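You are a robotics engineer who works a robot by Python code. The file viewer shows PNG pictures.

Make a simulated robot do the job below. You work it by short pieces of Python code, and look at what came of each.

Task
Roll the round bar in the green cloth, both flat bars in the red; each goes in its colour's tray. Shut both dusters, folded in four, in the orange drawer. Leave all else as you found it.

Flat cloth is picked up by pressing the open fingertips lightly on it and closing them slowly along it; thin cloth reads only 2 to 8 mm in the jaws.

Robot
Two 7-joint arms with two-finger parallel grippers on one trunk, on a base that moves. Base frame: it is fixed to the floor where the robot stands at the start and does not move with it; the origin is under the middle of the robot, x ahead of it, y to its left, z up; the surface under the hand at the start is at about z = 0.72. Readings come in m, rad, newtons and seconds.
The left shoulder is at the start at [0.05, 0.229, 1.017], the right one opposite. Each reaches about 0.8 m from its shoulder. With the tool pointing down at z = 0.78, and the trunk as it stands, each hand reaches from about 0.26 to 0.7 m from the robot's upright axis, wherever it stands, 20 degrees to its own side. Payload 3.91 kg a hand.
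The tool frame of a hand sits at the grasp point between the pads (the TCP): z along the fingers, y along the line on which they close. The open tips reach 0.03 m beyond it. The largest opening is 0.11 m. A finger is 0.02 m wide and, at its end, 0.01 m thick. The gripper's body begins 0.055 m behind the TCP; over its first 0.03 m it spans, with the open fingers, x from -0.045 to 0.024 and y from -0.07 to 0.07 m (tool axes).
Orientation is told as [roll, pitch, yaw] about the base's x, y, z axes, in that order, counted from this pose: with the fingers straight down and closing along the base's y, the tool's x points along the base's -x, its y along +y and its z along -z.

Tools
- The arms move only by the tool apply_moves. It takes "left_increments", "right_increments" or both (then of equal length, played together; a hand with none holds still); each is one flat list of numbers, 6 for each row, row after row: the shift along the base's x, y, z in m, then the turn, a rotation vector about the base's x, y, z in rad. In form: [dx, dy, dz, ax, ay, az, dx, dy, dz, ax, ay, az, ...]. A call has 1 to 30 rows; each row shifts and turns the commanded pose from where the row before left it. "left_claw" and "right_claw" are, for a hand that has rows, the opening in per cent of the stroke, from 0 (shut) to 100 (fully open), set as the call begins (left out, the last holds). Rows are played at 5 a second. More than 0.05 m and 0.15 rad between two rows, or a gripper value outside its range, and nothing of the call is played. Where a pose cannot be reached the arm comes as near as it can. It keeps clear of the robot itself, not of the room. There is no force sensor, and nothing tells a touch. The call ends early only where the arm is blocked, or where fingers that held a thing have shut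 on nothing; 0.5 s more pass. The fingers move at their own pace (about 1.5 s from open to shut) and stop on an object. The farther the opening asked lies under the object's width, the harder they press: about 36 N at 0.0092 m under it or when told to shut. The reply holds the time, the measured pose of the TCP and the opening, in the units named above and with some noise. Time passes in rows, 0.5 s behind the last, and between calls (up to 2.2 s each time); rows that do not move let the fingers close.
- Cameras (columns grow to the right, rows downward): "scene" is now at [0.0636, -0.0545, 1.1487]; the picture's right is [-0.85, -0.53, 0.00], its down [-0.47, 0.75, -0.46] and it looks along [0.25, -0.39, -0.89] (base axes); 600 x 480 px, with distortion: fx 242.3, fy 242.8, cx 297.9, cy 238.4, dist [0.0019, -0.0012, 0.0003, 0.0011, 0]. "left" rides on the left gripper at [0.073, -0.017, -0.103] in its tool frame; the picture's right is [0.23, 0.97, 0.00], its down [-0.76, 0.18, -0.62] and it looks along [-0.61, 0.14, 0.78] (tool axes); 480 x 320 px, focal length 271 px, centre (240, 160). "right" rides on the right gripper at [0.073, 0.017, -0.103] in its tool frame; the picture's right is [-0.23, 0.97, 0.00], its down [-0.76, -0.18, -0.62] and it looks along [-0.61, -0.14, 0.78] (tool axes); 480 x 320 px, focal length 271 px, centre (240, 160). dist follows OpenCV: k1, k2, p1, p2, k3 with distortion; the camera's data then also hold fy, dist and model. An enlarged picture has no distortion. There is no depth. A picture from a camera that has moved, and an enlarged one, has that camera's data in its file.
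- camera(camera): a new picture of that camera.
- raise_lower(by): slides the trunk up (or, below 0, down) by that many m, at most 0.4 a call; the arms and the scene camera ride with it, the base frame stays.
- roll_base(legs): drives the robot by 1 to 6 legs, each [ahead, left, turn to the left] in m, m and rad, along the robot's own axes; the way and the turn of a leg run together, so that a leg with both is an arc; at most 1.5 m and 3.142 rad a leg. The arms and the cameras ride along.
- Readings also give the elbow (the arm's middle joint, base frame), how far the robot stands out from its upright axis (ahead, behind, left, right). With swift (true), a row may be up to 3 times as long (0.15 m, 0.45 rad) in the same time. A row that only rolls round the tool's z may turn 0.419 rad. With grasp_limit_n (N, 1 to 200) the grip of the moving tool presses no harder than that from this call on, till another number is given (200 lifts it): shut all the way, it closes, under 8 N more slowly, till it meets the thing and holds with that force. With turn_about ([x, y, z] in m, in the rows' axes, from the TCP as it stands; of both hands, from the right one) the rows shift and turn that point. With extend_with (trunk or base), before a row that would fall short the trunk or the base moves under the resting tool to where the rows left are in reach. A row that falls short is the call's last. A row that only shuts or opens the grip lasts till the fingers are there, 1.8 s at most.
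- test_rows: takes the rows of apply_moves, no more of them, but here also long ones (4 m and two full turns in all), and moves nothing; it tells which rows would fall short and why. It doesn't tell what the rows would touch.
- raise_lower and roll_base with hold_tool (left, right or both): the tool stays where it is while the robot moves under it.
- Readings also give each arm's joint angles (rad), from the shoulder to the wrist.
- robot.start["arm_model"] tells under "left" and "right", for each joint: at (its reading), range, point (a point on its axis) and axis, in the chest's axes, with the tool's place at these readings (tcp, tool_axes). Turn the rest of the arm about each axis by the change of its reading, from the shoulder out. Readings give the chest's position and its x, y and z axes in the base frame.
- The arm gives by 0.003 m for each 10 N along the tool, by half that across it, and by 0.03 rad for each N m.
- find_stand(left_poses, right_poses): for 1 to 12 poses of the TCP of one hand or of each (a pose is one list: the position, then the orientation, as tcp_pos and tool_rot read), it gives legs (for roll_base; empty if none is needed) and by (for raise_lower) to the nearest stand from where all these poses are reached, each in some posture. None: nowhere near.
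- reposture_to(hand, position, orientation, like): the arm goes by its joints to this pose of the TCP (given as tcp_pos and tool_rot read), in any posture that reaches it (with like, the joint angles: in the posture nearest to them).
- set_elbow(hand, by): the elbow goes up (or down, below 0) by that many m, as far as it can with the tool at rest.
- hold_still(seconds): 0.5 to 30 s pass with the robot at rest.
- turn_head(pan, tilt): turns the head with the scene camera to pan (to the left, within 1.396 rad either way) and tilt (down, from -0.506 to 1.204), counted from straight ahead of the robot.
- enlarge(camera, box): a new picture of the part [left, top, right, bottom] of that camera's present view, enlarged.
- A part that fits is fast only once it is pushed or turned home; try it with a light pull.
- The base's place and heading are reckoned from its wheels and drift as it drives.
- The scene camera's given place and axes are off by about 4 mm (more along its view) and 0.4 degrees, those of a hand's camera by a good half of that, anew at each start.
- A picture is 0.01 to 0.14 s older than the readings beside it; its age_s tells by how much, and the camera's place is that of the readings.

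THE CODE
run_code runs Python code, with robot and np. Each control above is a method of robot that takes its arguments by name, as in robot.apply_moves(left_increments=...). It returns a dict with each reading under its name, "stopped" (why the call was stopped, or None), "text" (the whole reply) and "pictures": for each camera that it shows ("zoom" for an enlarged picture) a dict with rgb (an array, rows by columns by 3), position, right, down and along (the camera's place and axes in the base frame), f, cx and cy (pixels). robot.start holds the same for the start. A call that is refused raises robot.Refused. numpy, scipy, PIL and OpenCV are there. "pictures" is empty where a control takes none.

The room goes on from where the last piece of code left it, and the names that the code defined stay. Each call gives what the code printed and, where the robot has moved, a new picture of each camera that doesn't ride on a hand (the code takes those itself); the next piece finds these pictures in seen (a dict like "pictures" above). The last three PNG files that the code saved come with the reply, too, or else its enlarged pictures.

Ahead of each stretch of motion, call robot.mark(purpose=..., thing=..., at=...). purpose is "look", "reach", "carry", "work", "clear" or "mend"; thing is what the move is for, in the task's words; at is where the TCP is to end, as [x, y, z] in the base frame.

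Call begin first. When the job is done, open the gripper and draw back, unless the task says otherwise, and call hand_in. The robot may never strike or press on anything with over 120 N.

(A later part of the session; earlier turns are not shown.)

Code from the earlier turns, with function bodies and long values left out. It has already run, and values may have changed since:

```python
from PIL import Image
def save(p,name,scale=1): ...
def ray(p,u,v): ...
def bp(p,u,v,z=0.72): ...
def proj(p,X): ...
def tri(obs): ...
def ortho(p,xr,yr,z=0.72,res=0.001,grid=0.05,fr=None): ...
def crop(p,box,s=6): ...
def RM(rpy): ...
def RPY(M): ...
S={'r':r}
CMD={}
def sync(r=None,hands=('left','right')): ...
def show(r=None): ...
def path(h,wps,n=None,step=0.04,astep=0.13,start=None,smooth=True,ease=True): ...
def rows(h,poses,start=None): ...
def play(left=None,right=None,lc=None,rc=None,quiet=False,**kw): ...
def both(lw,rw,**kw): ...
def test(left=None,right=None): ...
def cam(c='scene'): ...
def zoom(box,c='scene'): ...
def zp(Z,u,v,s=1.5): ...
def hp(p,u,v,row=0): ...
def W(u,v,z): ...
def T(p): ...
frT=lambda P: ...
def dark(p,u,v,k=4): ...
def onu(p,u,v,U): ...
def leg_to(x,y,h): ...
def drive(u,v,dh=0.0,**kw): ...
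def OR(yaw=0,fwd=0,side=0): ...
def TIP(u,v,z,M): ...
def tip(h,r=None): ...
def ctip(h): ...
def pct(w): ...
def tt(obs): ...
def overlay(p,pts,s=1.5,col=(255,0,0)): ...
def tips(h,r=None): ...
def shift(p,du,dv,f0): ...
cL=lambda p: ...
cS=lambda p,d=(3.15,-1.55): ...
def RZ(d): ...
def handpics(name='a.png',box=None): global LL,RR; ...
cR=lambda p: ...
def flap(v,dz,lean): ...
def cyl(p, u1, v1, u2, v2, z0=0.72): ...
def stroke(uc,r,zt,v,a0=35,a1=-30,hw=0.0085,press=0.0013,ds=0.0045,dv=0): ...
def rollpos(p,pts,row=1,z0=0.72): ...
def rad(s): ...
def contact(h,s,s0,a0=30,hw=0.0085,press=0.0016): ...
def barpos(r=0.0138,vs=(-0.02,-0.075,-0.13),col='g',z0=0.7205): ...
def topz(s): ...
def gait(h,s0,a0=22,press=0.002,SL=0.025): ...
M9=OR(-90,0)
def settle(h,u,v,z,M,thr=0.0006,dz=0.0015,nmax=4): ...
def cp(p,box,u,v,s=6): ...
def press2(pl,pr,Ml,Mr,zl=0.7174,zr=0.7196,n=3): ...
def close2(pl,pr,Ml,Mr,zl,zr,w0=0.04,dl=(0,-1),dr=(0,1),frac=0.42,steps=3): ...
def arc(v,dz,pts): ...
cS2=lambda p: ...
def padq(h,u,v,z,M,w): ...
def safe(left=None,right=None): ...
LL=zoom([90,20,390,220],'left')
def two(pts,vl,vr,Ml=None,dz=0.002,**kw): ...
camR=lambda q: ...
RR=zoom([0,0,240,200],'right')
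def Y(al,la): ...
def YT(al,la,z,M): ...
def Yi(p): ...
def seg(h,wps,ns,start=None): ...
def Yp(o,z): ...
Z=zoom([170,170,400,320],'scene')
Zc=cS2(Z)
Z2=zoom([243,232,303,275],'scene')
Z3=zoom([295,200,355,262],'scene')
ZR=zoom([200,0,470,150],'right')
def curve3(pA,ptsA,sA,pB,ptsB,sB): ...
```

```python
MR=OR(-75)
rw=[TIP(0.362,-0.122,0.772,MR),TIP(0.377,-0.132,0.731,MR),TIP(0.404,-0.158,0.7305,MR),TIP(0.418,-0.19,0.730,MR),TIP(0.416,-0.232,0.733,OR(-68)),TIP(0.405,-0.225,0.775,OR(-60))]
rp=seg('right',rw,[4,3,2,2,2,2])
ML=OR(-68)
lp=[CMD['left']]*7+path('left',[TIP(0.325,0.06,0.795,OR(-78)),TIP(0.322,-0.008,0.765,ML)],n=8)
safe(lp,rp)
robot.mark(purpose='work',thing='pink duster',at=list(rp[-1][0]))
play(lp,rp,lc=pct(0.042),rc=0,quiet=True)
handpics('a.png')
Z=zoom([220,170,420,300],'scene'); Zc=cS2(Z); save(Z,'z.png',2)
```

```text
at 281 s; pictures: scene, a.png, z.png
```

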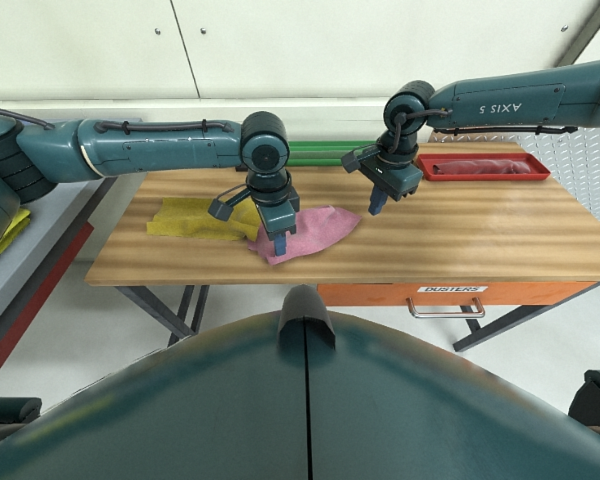

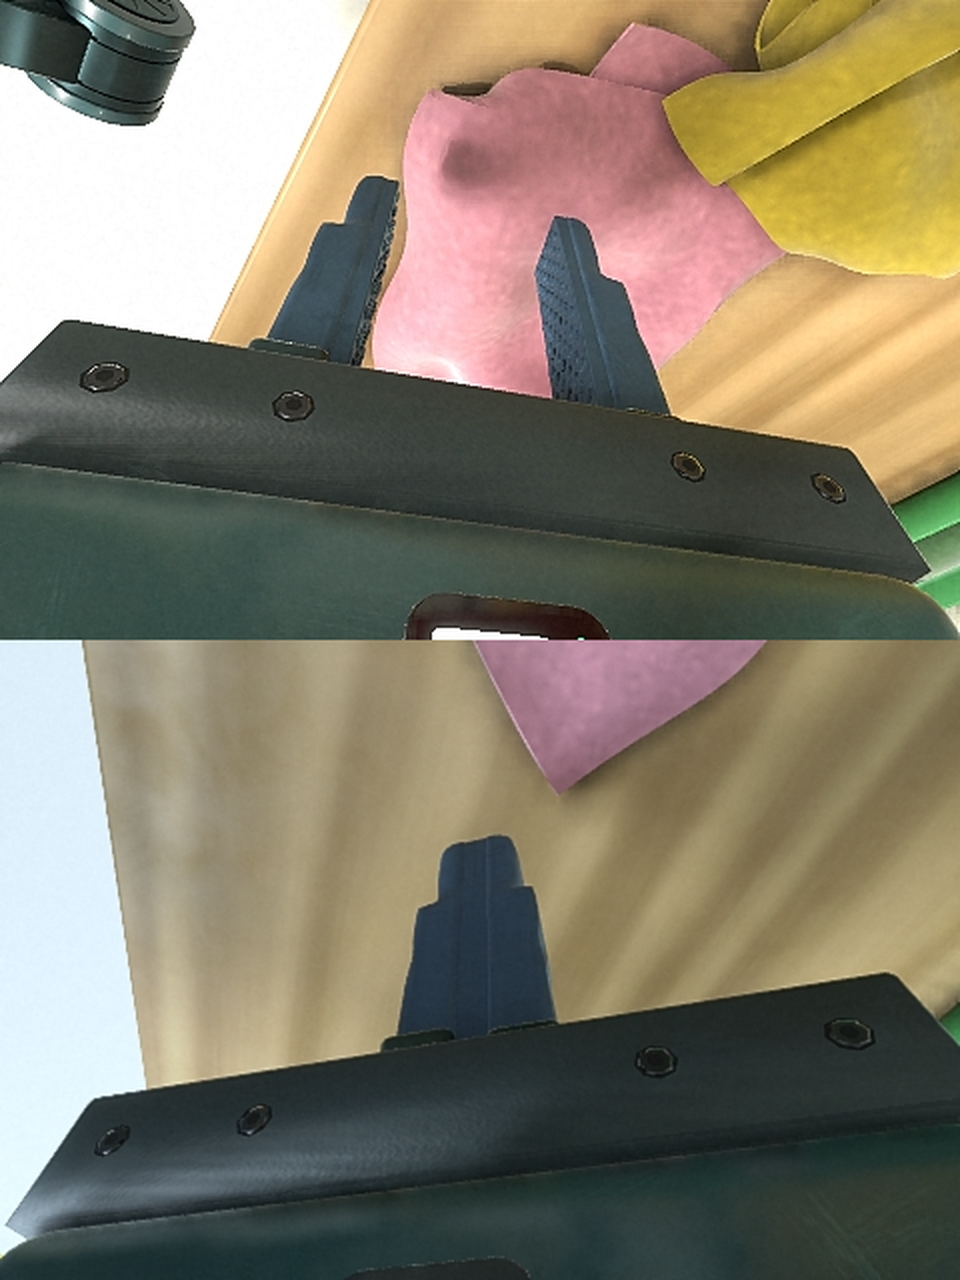

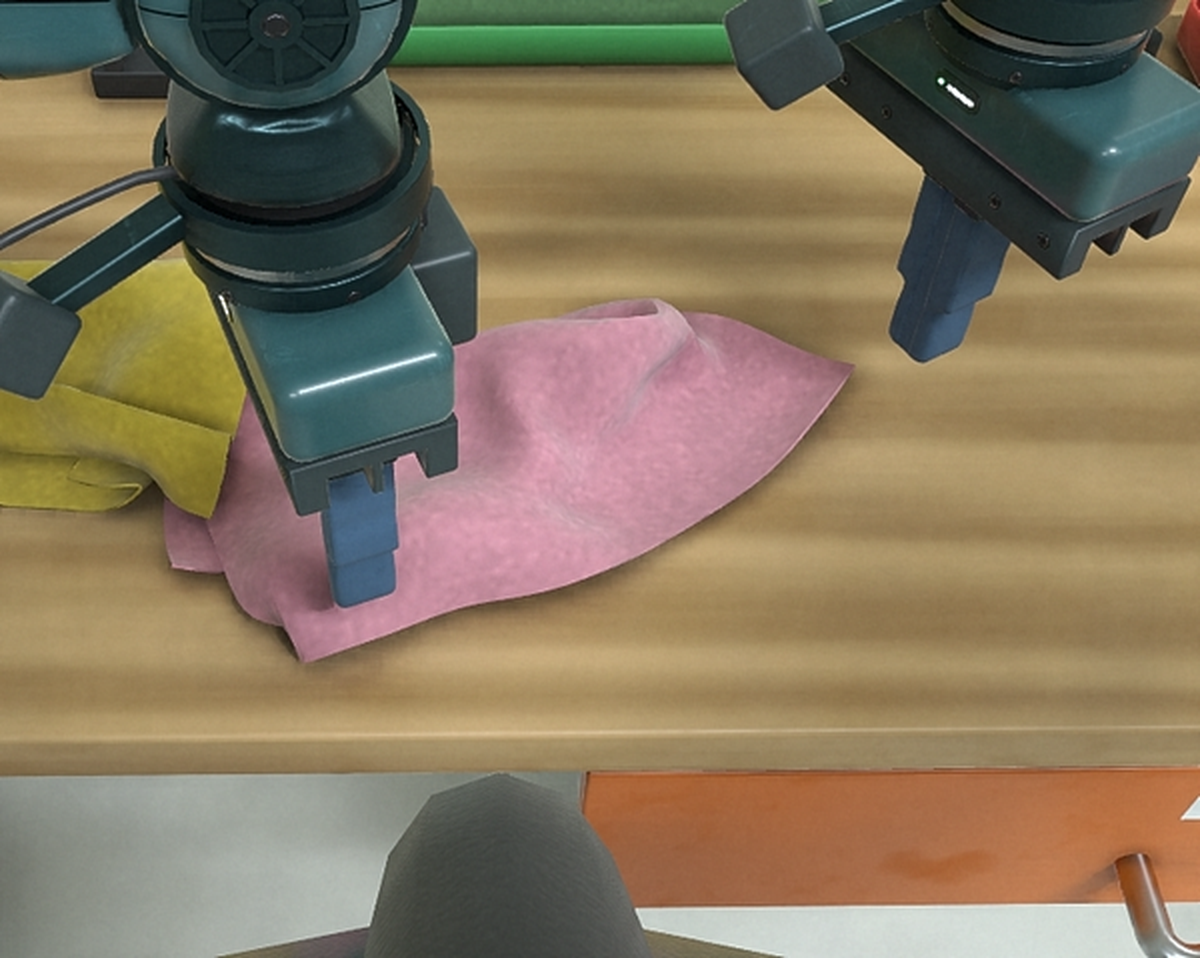

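```python
r2=cR(RR); l2=cL(LL)
print('P3',tt([hp(r2,559,796,1),zp(Zc,853,365,2)]))
for o in [hp(r2,476,642,1),hp(r2,559,796,1),hp(r2,720,690,1),hp(r2,765,642,1)]: print(T(bp(*o,0.722)).round(3))
print('P2',tt([hp(l2,437,88),zp(Zc,305,661,2)]))
ZL=zoom([180,0,330,100],'left'); save(ZL,'zl.png',2)
for o in [hp(l2,403,165),hp(l2,405,240),hp(l2,375,345)]: print(T(bp(*o,0.73)).round(3))
print('P1',tt([hp(l2,633,23),zp(Zc,172,568,2)]),T(bp(*hp(l2,592,75),0.722)))
```

```text
P3 (array([ 0.4238, -0.2085,  0.7406]), array([1.6, 1.6]))
[ 0.387 -0.179  0.722]
[ 0.429 -0.217  0.722]
[ 0.465 -0.17   0.722]
[ 0.471 -0.154  0.722]
P2 (array([0.299 , 0.0054, 0.7172]), array([1.3, 1.3]))
[ 0.301 -0.016  0.73 ]
[ 0.315 -0.04   0.73 ]
[ 0.33 -0.09  0.73]
P1 (array([0.3326, 0.0548, 0.7285]), array([0.4, 0.4])) [0.33436673 0.03795423 0.722     ]
at 281 s; pictures: zl.png
```

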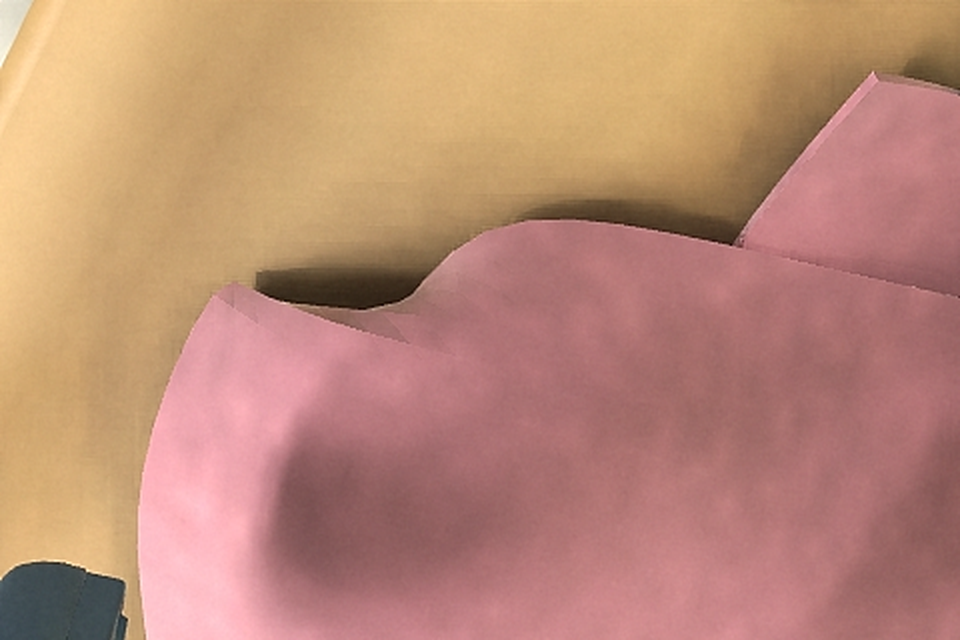

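```python
ML=OR(-70); MR=OR(-44)
pl=(0.322,-0.012); pr=(0.4293,-0.1784)
rp=path('right',[TIP(pr[0]-0.002,pr[1]-0.004,0.762,MR),TIP(pr[0],pr[1],0.727,MR)],n=6)
lp=path('left',[TIP(pl[0],pl[1],0.7245,ML)],n=6)
safe(lp,rp)
robot.mark(purpose='reach',thing='pink duster',at=list(rp[-1][0]))
play(lp,rp,lc=pct(0.046),rc=pct(0.046),quiet=True)
handpics('a.png')
Z=zoom([220,170,420,300],'scene'); Zc=cS2(Z); save(Z,'z.png',2)
```

```text
at 284 s; pictures: scene, a.png, z.png
```

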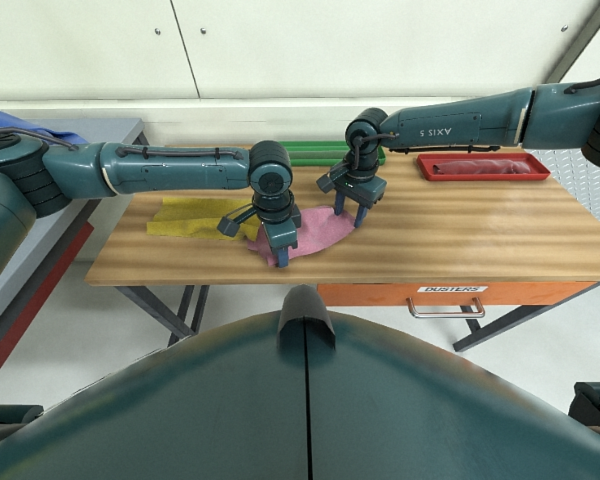

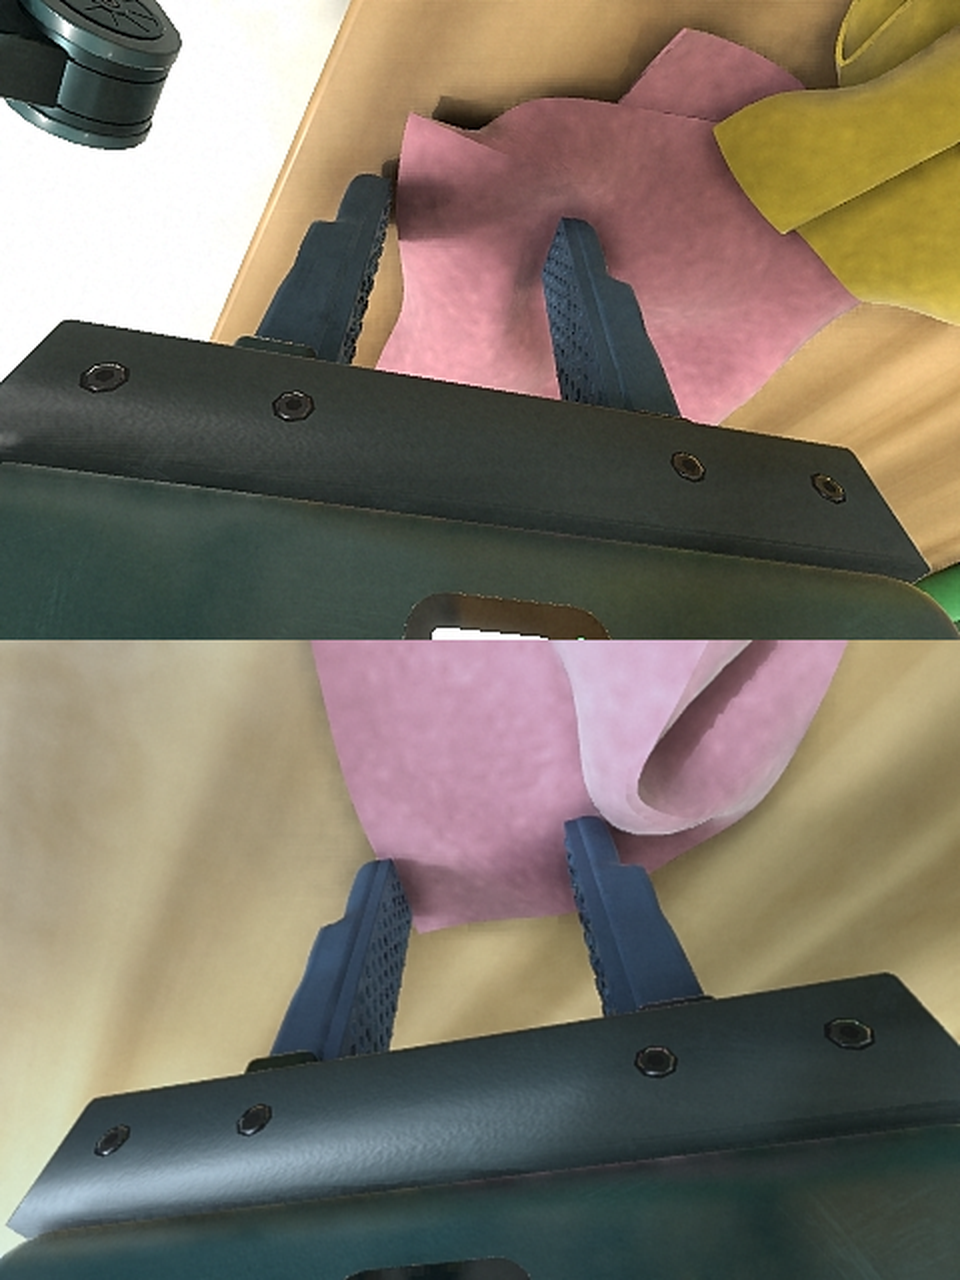

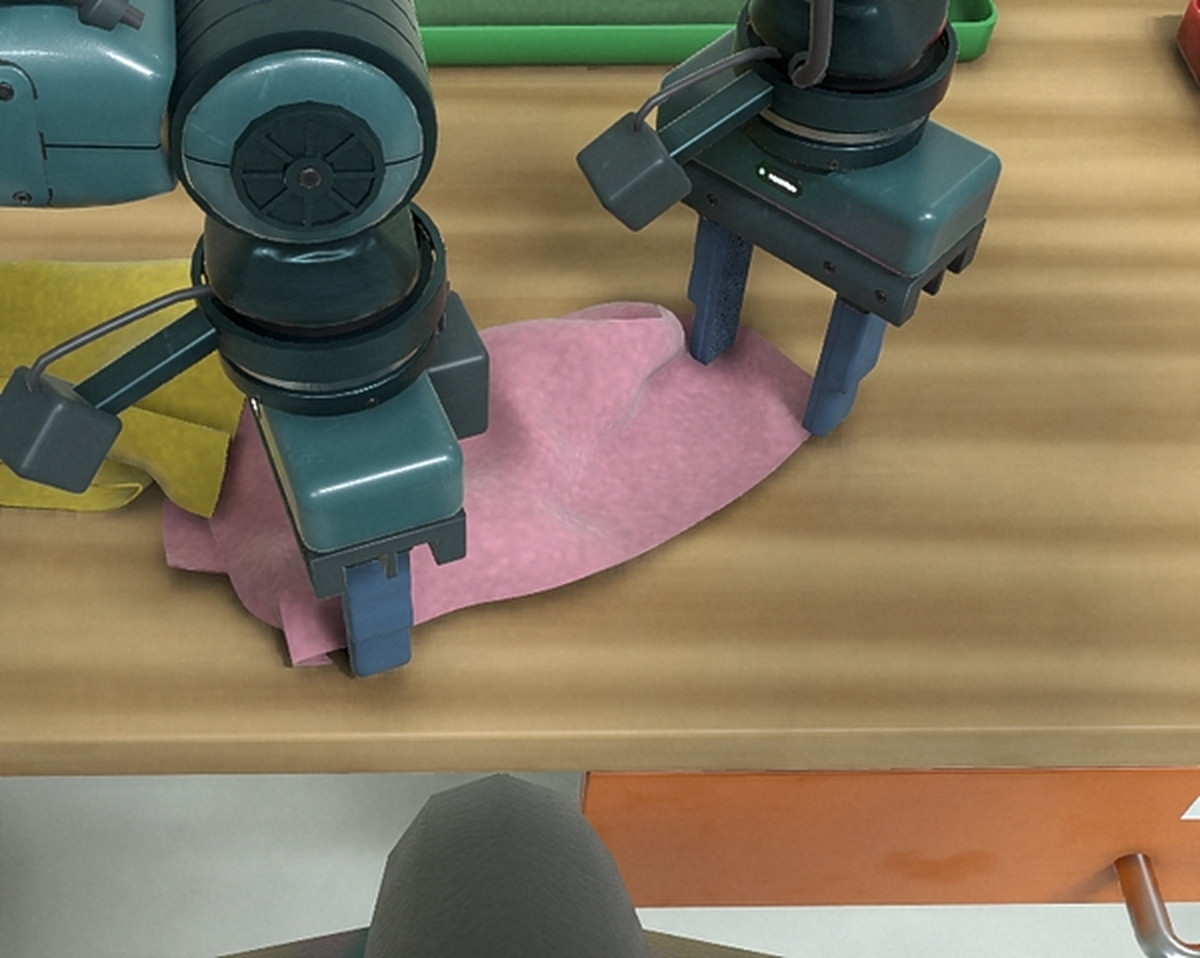

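```python
Z2=zoom([258,245,298,277],'scene'); save(Z2,'z2.png',1.6)
ZL=zoom([175,30,295,130],'left'); save(ZL,'zl.png',2)
ZR=zoom([160,70,340,170],'right'); save(ZR,'zr.png',2)
```

```text
at 284 s; pictures: z2.png, zl.png, zr.png
```

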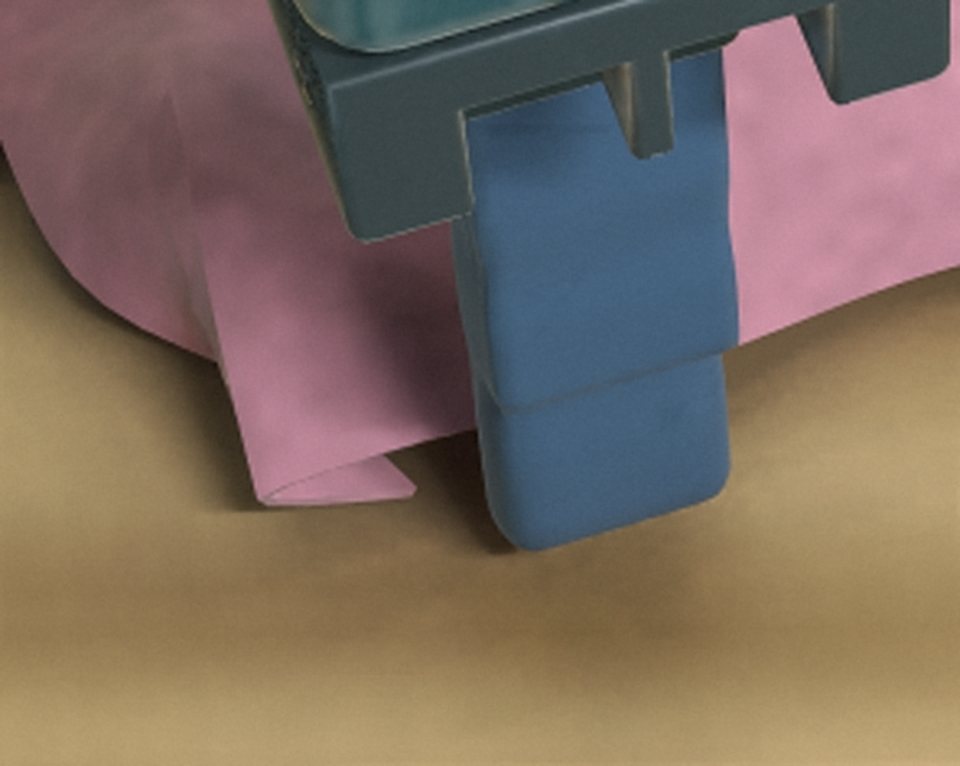

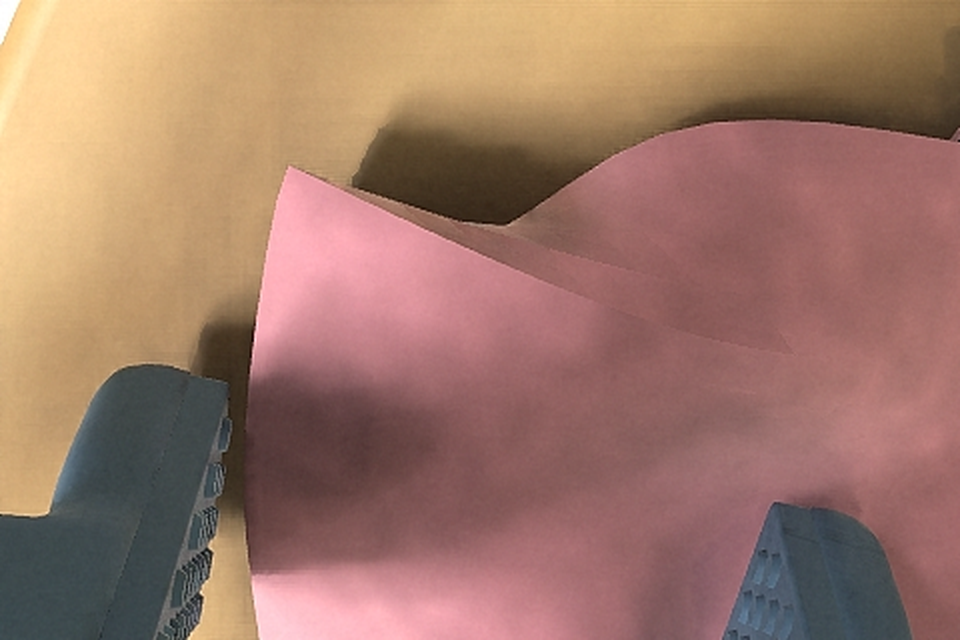

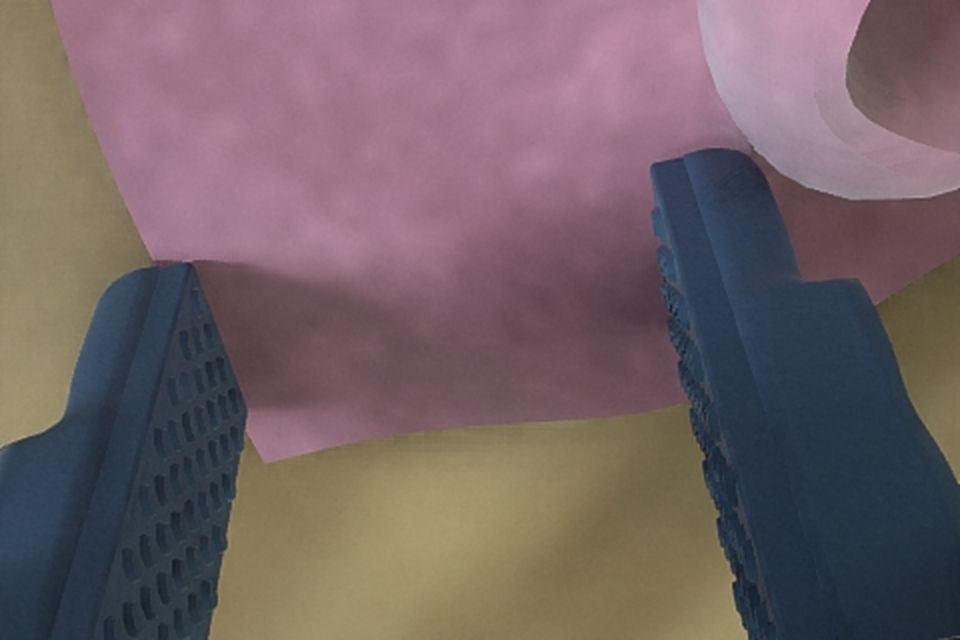

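```python
pr=(0.4313,-0.1762); pl=(0.322,-0.013)
robot.mark(purpose='reach',thing='pink duster',at=list(TIP(pr[0],pr[1],0.72,MR)[0]))
play(path('left',[TIP(pl[0],pl[1],0.7228,ML)],n=2),path('right',[TIP(pr[0],pr[1],0.7197,MR)],n=2),quiet=True)
print(tip('left'),tip('right'))
zr=0.7197
if tip('right')[2]-zr<0.0005:
    zr=settle('right',pr[0],pr[1],0.7184,MR)
close2(pl,pr,ML,MR,0.7228,zr,w0=0.046,dl=(0,0),dr=(0,0),steps=4)
play(path('left',[TIP(pl[0]+0.008,pl[1],0.75,ML)],n=3),path('right',[TIP(pr[0]-0.004,pr[1],0.75,OR(-52))],n=3),quiet=True)
print(S['r']['left_gripper_width'],S['r']['right_gripper_width'])
handpics('a.png')
Z=zoom([220,170,420,300],'scene'); Zc=cS2(Z); save(Z,'z.png',2)
```

```text
[ 0.32137149 -0.01332575  0.7236    ] [ 0.431173   -0.17643832  0.72240006]
widths 0.004 0.0026
0.003 0.0026
at 293 s; pictures: scene, a.png, z.png
```

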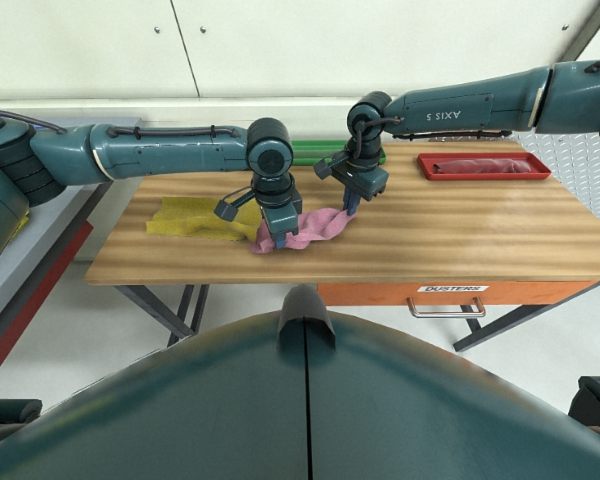

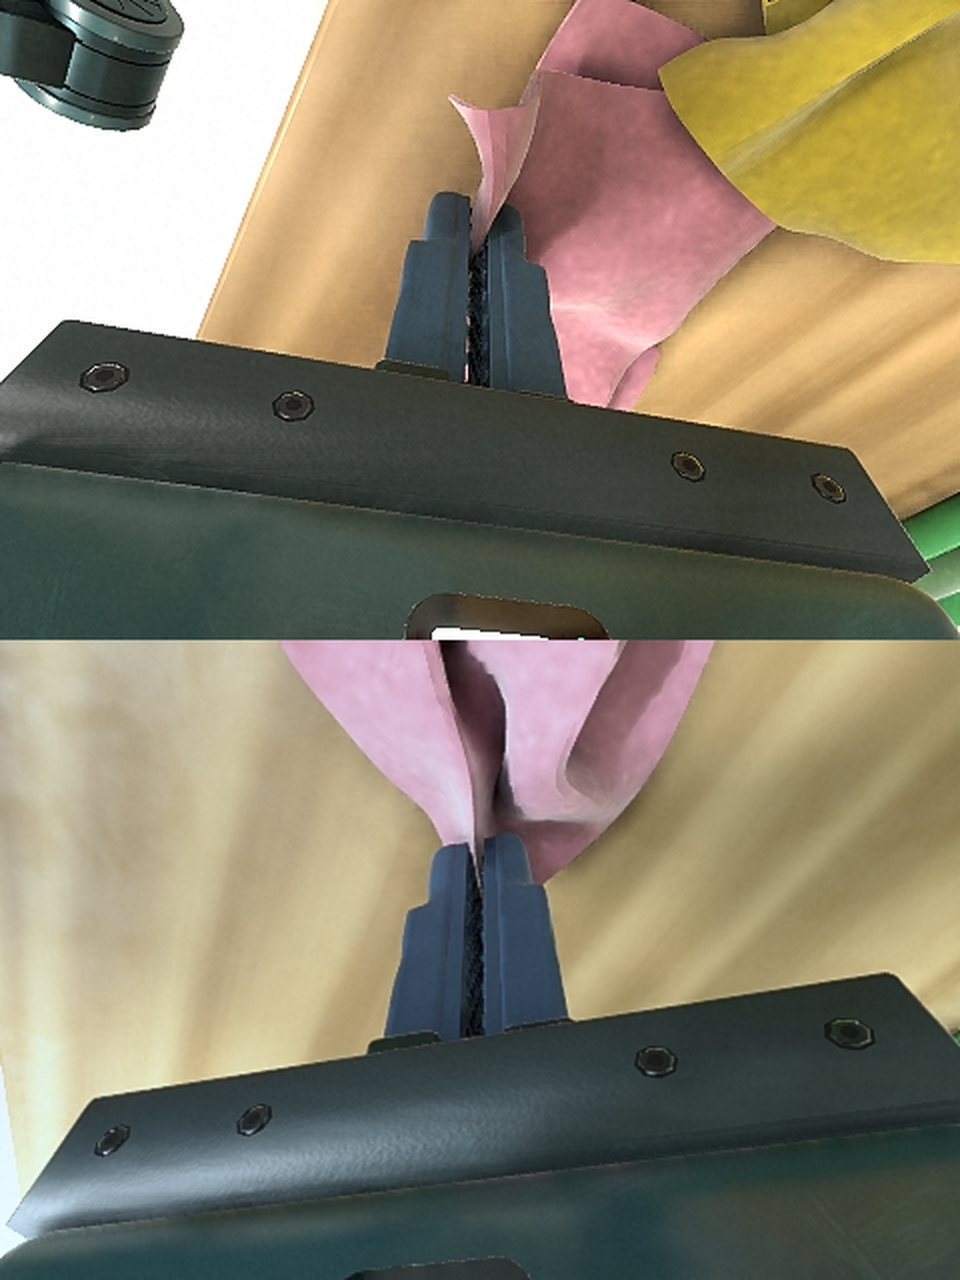

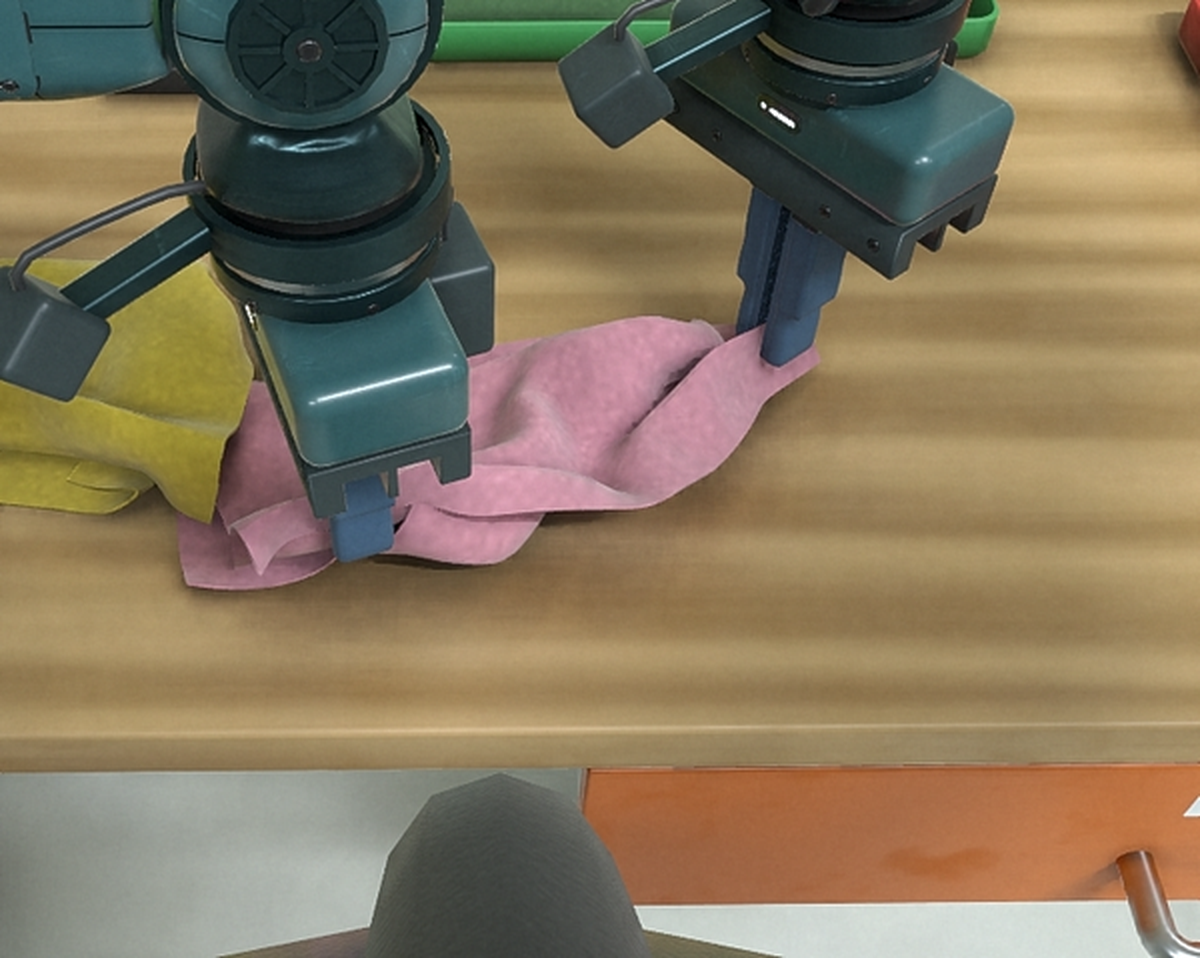

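```python
Z2=zoom([245,232,320,277],'scene'); save(Z2,'z2.png',2)
ZL=zoom([190,0,350,140],'left'); save(ZL,'zl.png',2)
r=robot.camera(camera='left'); print(r.get('left_gripper_width'))
```

```text
None
at 293 s; pictures: z2.png, zl.png
```

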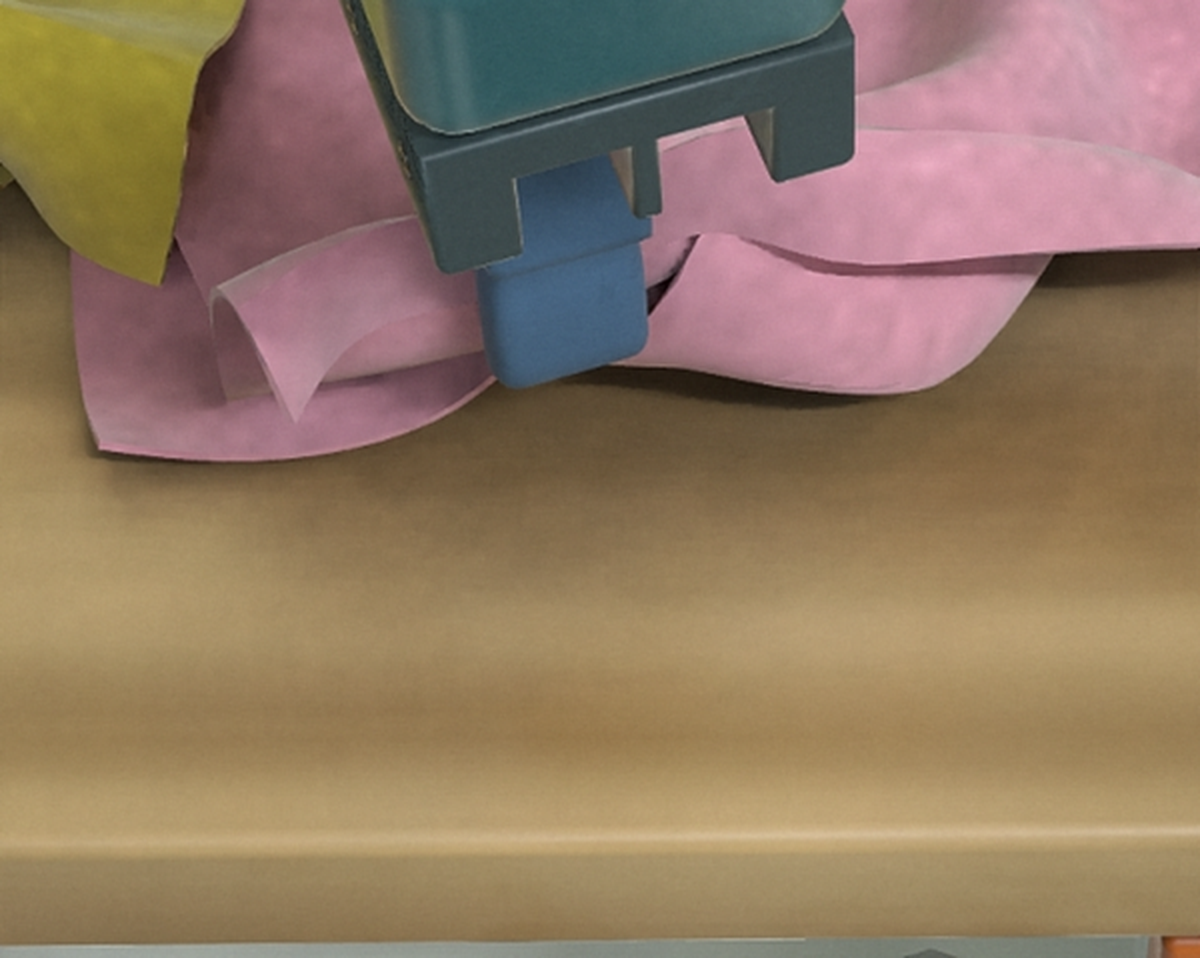

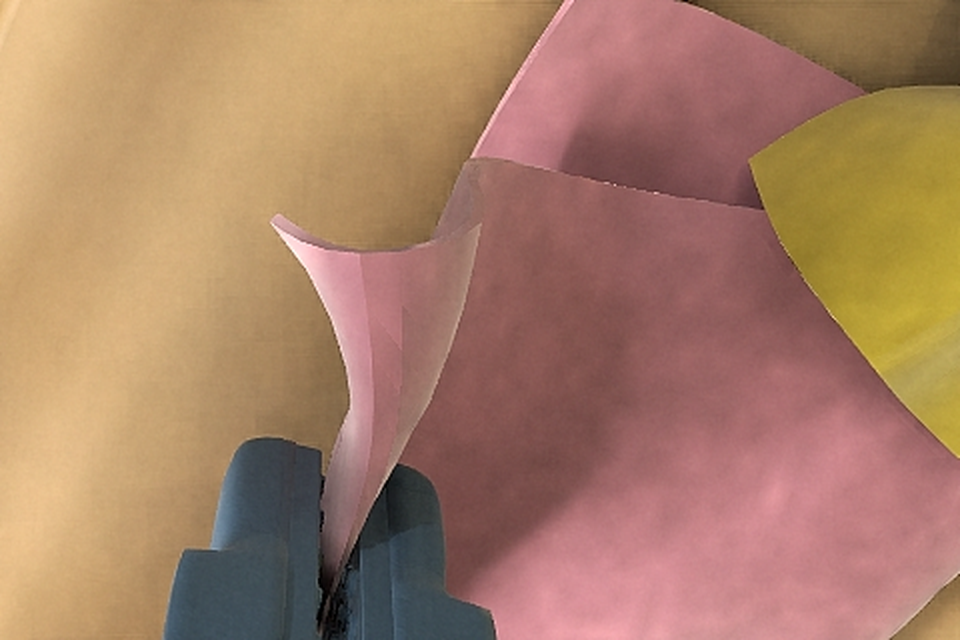

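```python
lp,rp=both([TIP(0.355,-0.005,0.785,OR(-80))],[TIP(0.405,-0.19,0.795,OR(-70))],step=0.016)
safe(lp,rp)
robot.mark(purpose='work',thing='pink duster',at=list(lp[-1][0]))
play(lp,rp,quiet=True)
print(S['r']['left_gripper_width'],S['r']['right_gripper_width'])
handpics('a.png')
Z=zoom([225,180,375,290],'scene'); Zc=cS2(Z); save(Z,'z.png',2)
```

```text
0.0026 0.0026
at 295 s; pictures: scene, a.png, z.png
```

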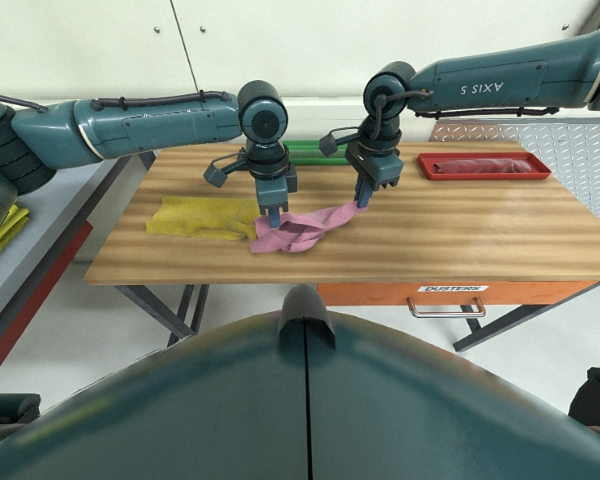

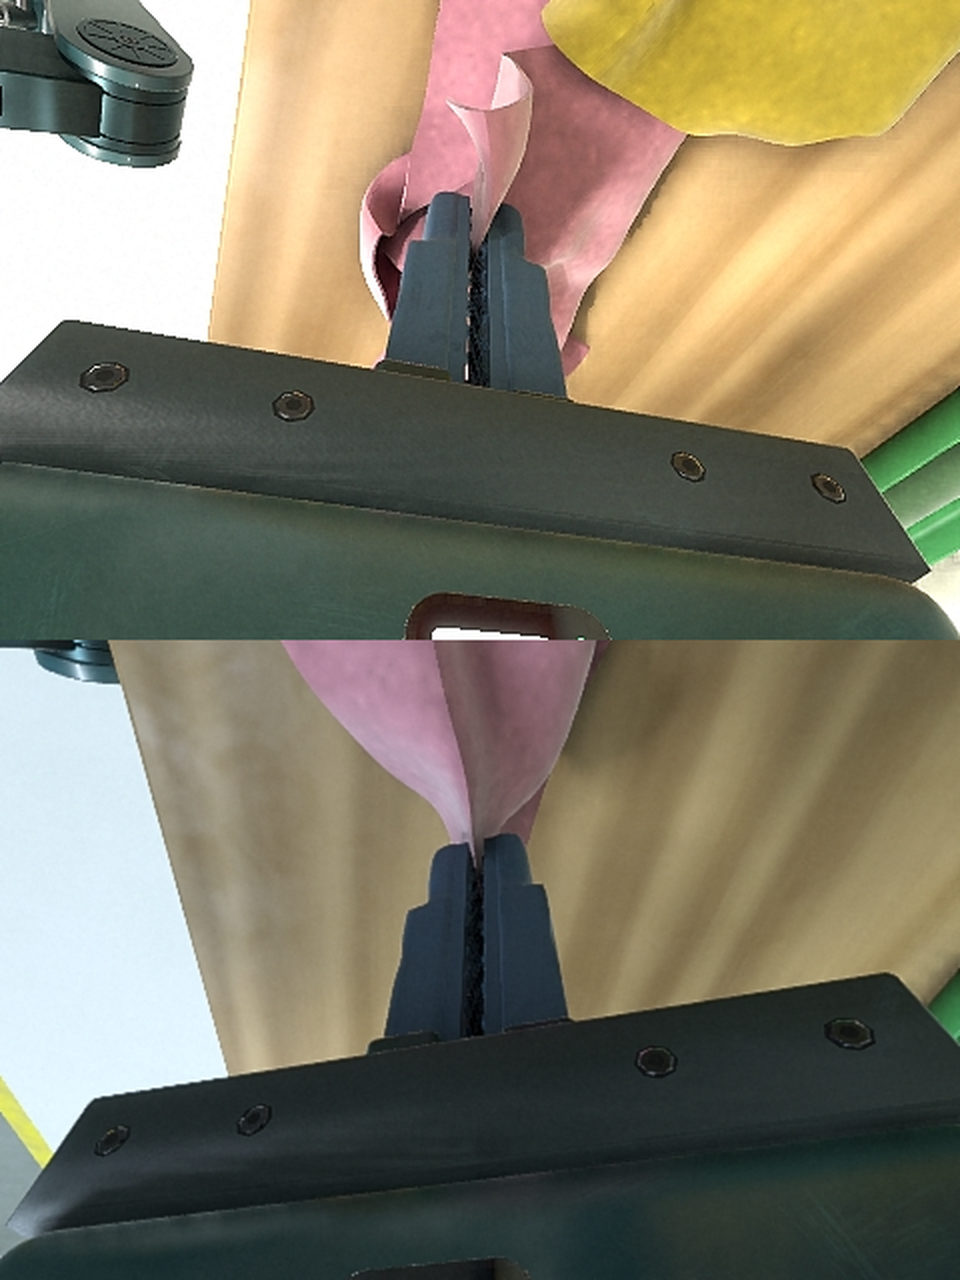

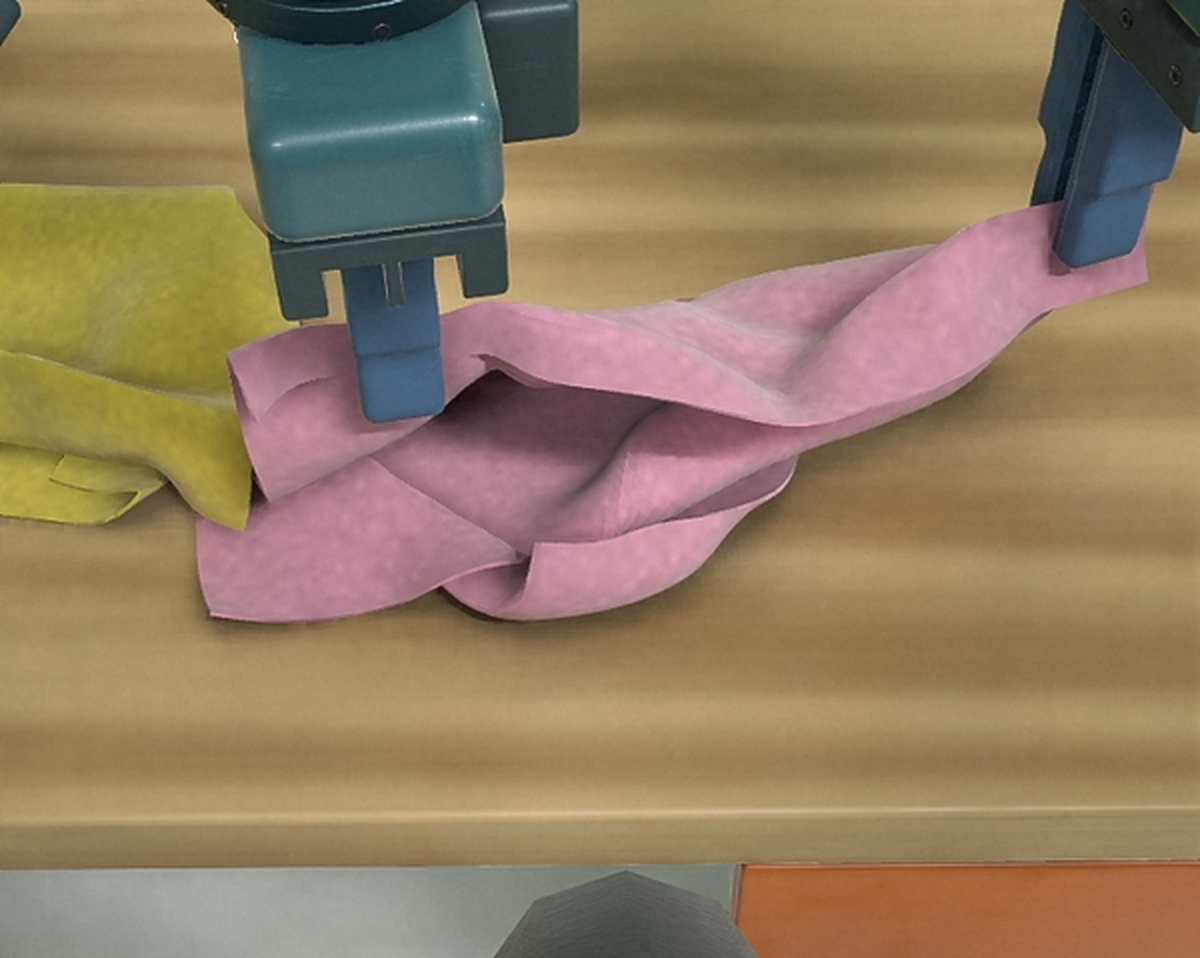

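```python
lp,rp=both([TIP(0.385,0.005,0.822,OR(-87)),TIP(0.415,0.012,0.845,M9)],[TIP(0.398,-0.19,0.85,OR(-82)),TIP(0.395,-0.18,0.905,M9)],step=0.025)
print(np.round([np.linalg.norm(a[0]-b[0]) for a,b in zip(lp,rp)],3))
safe(lp,rp)
robot.mark(purpose='work',thing='pink duster',at=list(lp[-1][0]))
play(lp,rp,quiet=True)
handpics('a.png')
Z=zoom([205,140,395,280],'scene'); Zc=cS2(Z); save(Z,'z.png',2)
```

```text
[0.193 0.196 0.199 0.201 0.202]
at 297 s; pictures: scene, a.png, z.png
```

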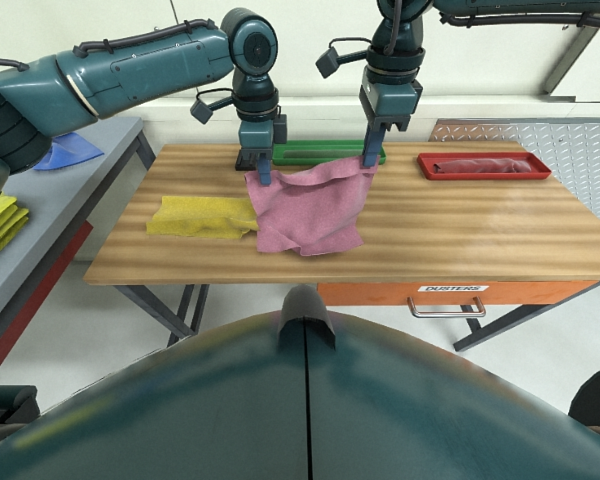

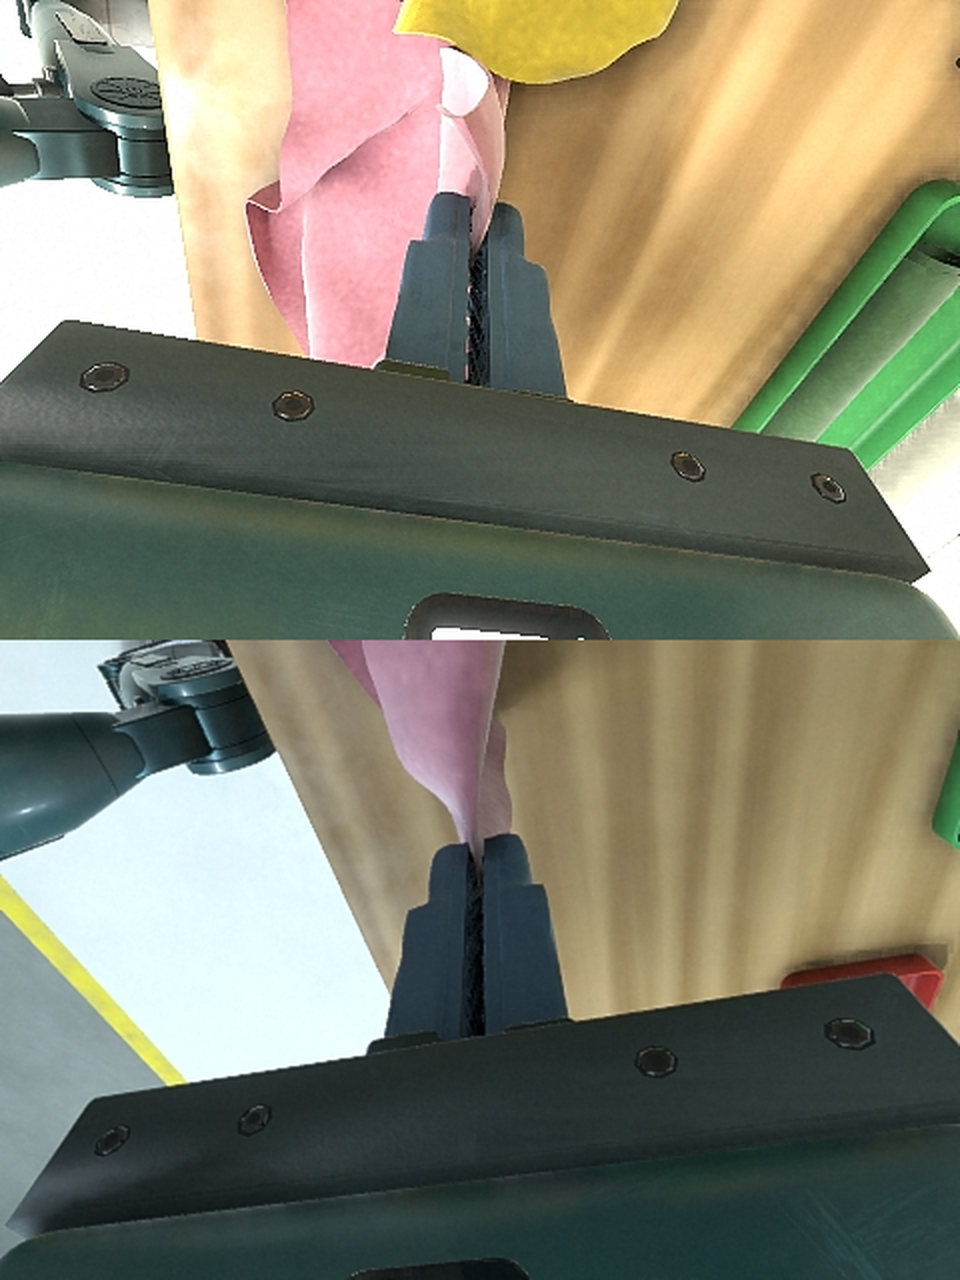

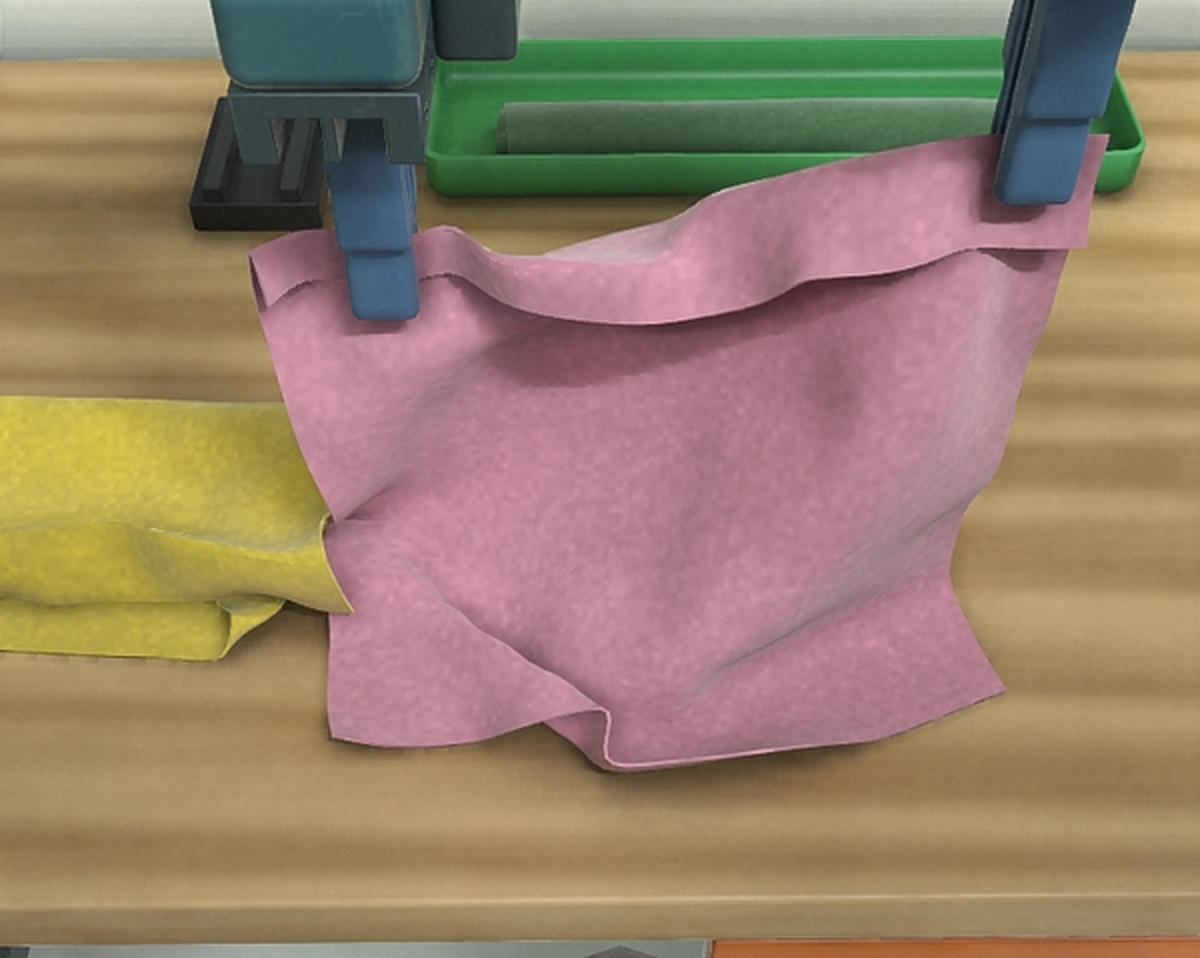

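```python
lw=[TIP(0.435,0.008,0.84,OR(-86)),TIP(0.452,0.006,0.828,OR(-78))]
rw=[TIP(0.465,-0.19,0.89,OR(-84,5)),TIP(0.525,-0.186,0.848,OR(-75,12))]
lp,rp=seg('left',lw,[3,3]),seg('right',rw,[3,3])
print(np.round([np.linalg.norm(a[0]+0.03*a[1][:,2]-b[0]-0.03*b[1][:,2]) for a,b in zip(lp,rp)],3))
safe(lp,rp)
robot.mark(purpose='work',thing='pink duster',at=list(rp[-1][0]))
play(lp,rp,quiet=True)
handpics('a.png')
Z=zoom([205,140,395,280],'scene'); Zc=cS2(Z); save(Z,'z.png',2)
```

```text
[0.204 0.206 0.206 0.206 0.206 0.206]
at 298 s; pictures: scene, a.png, z.png
```

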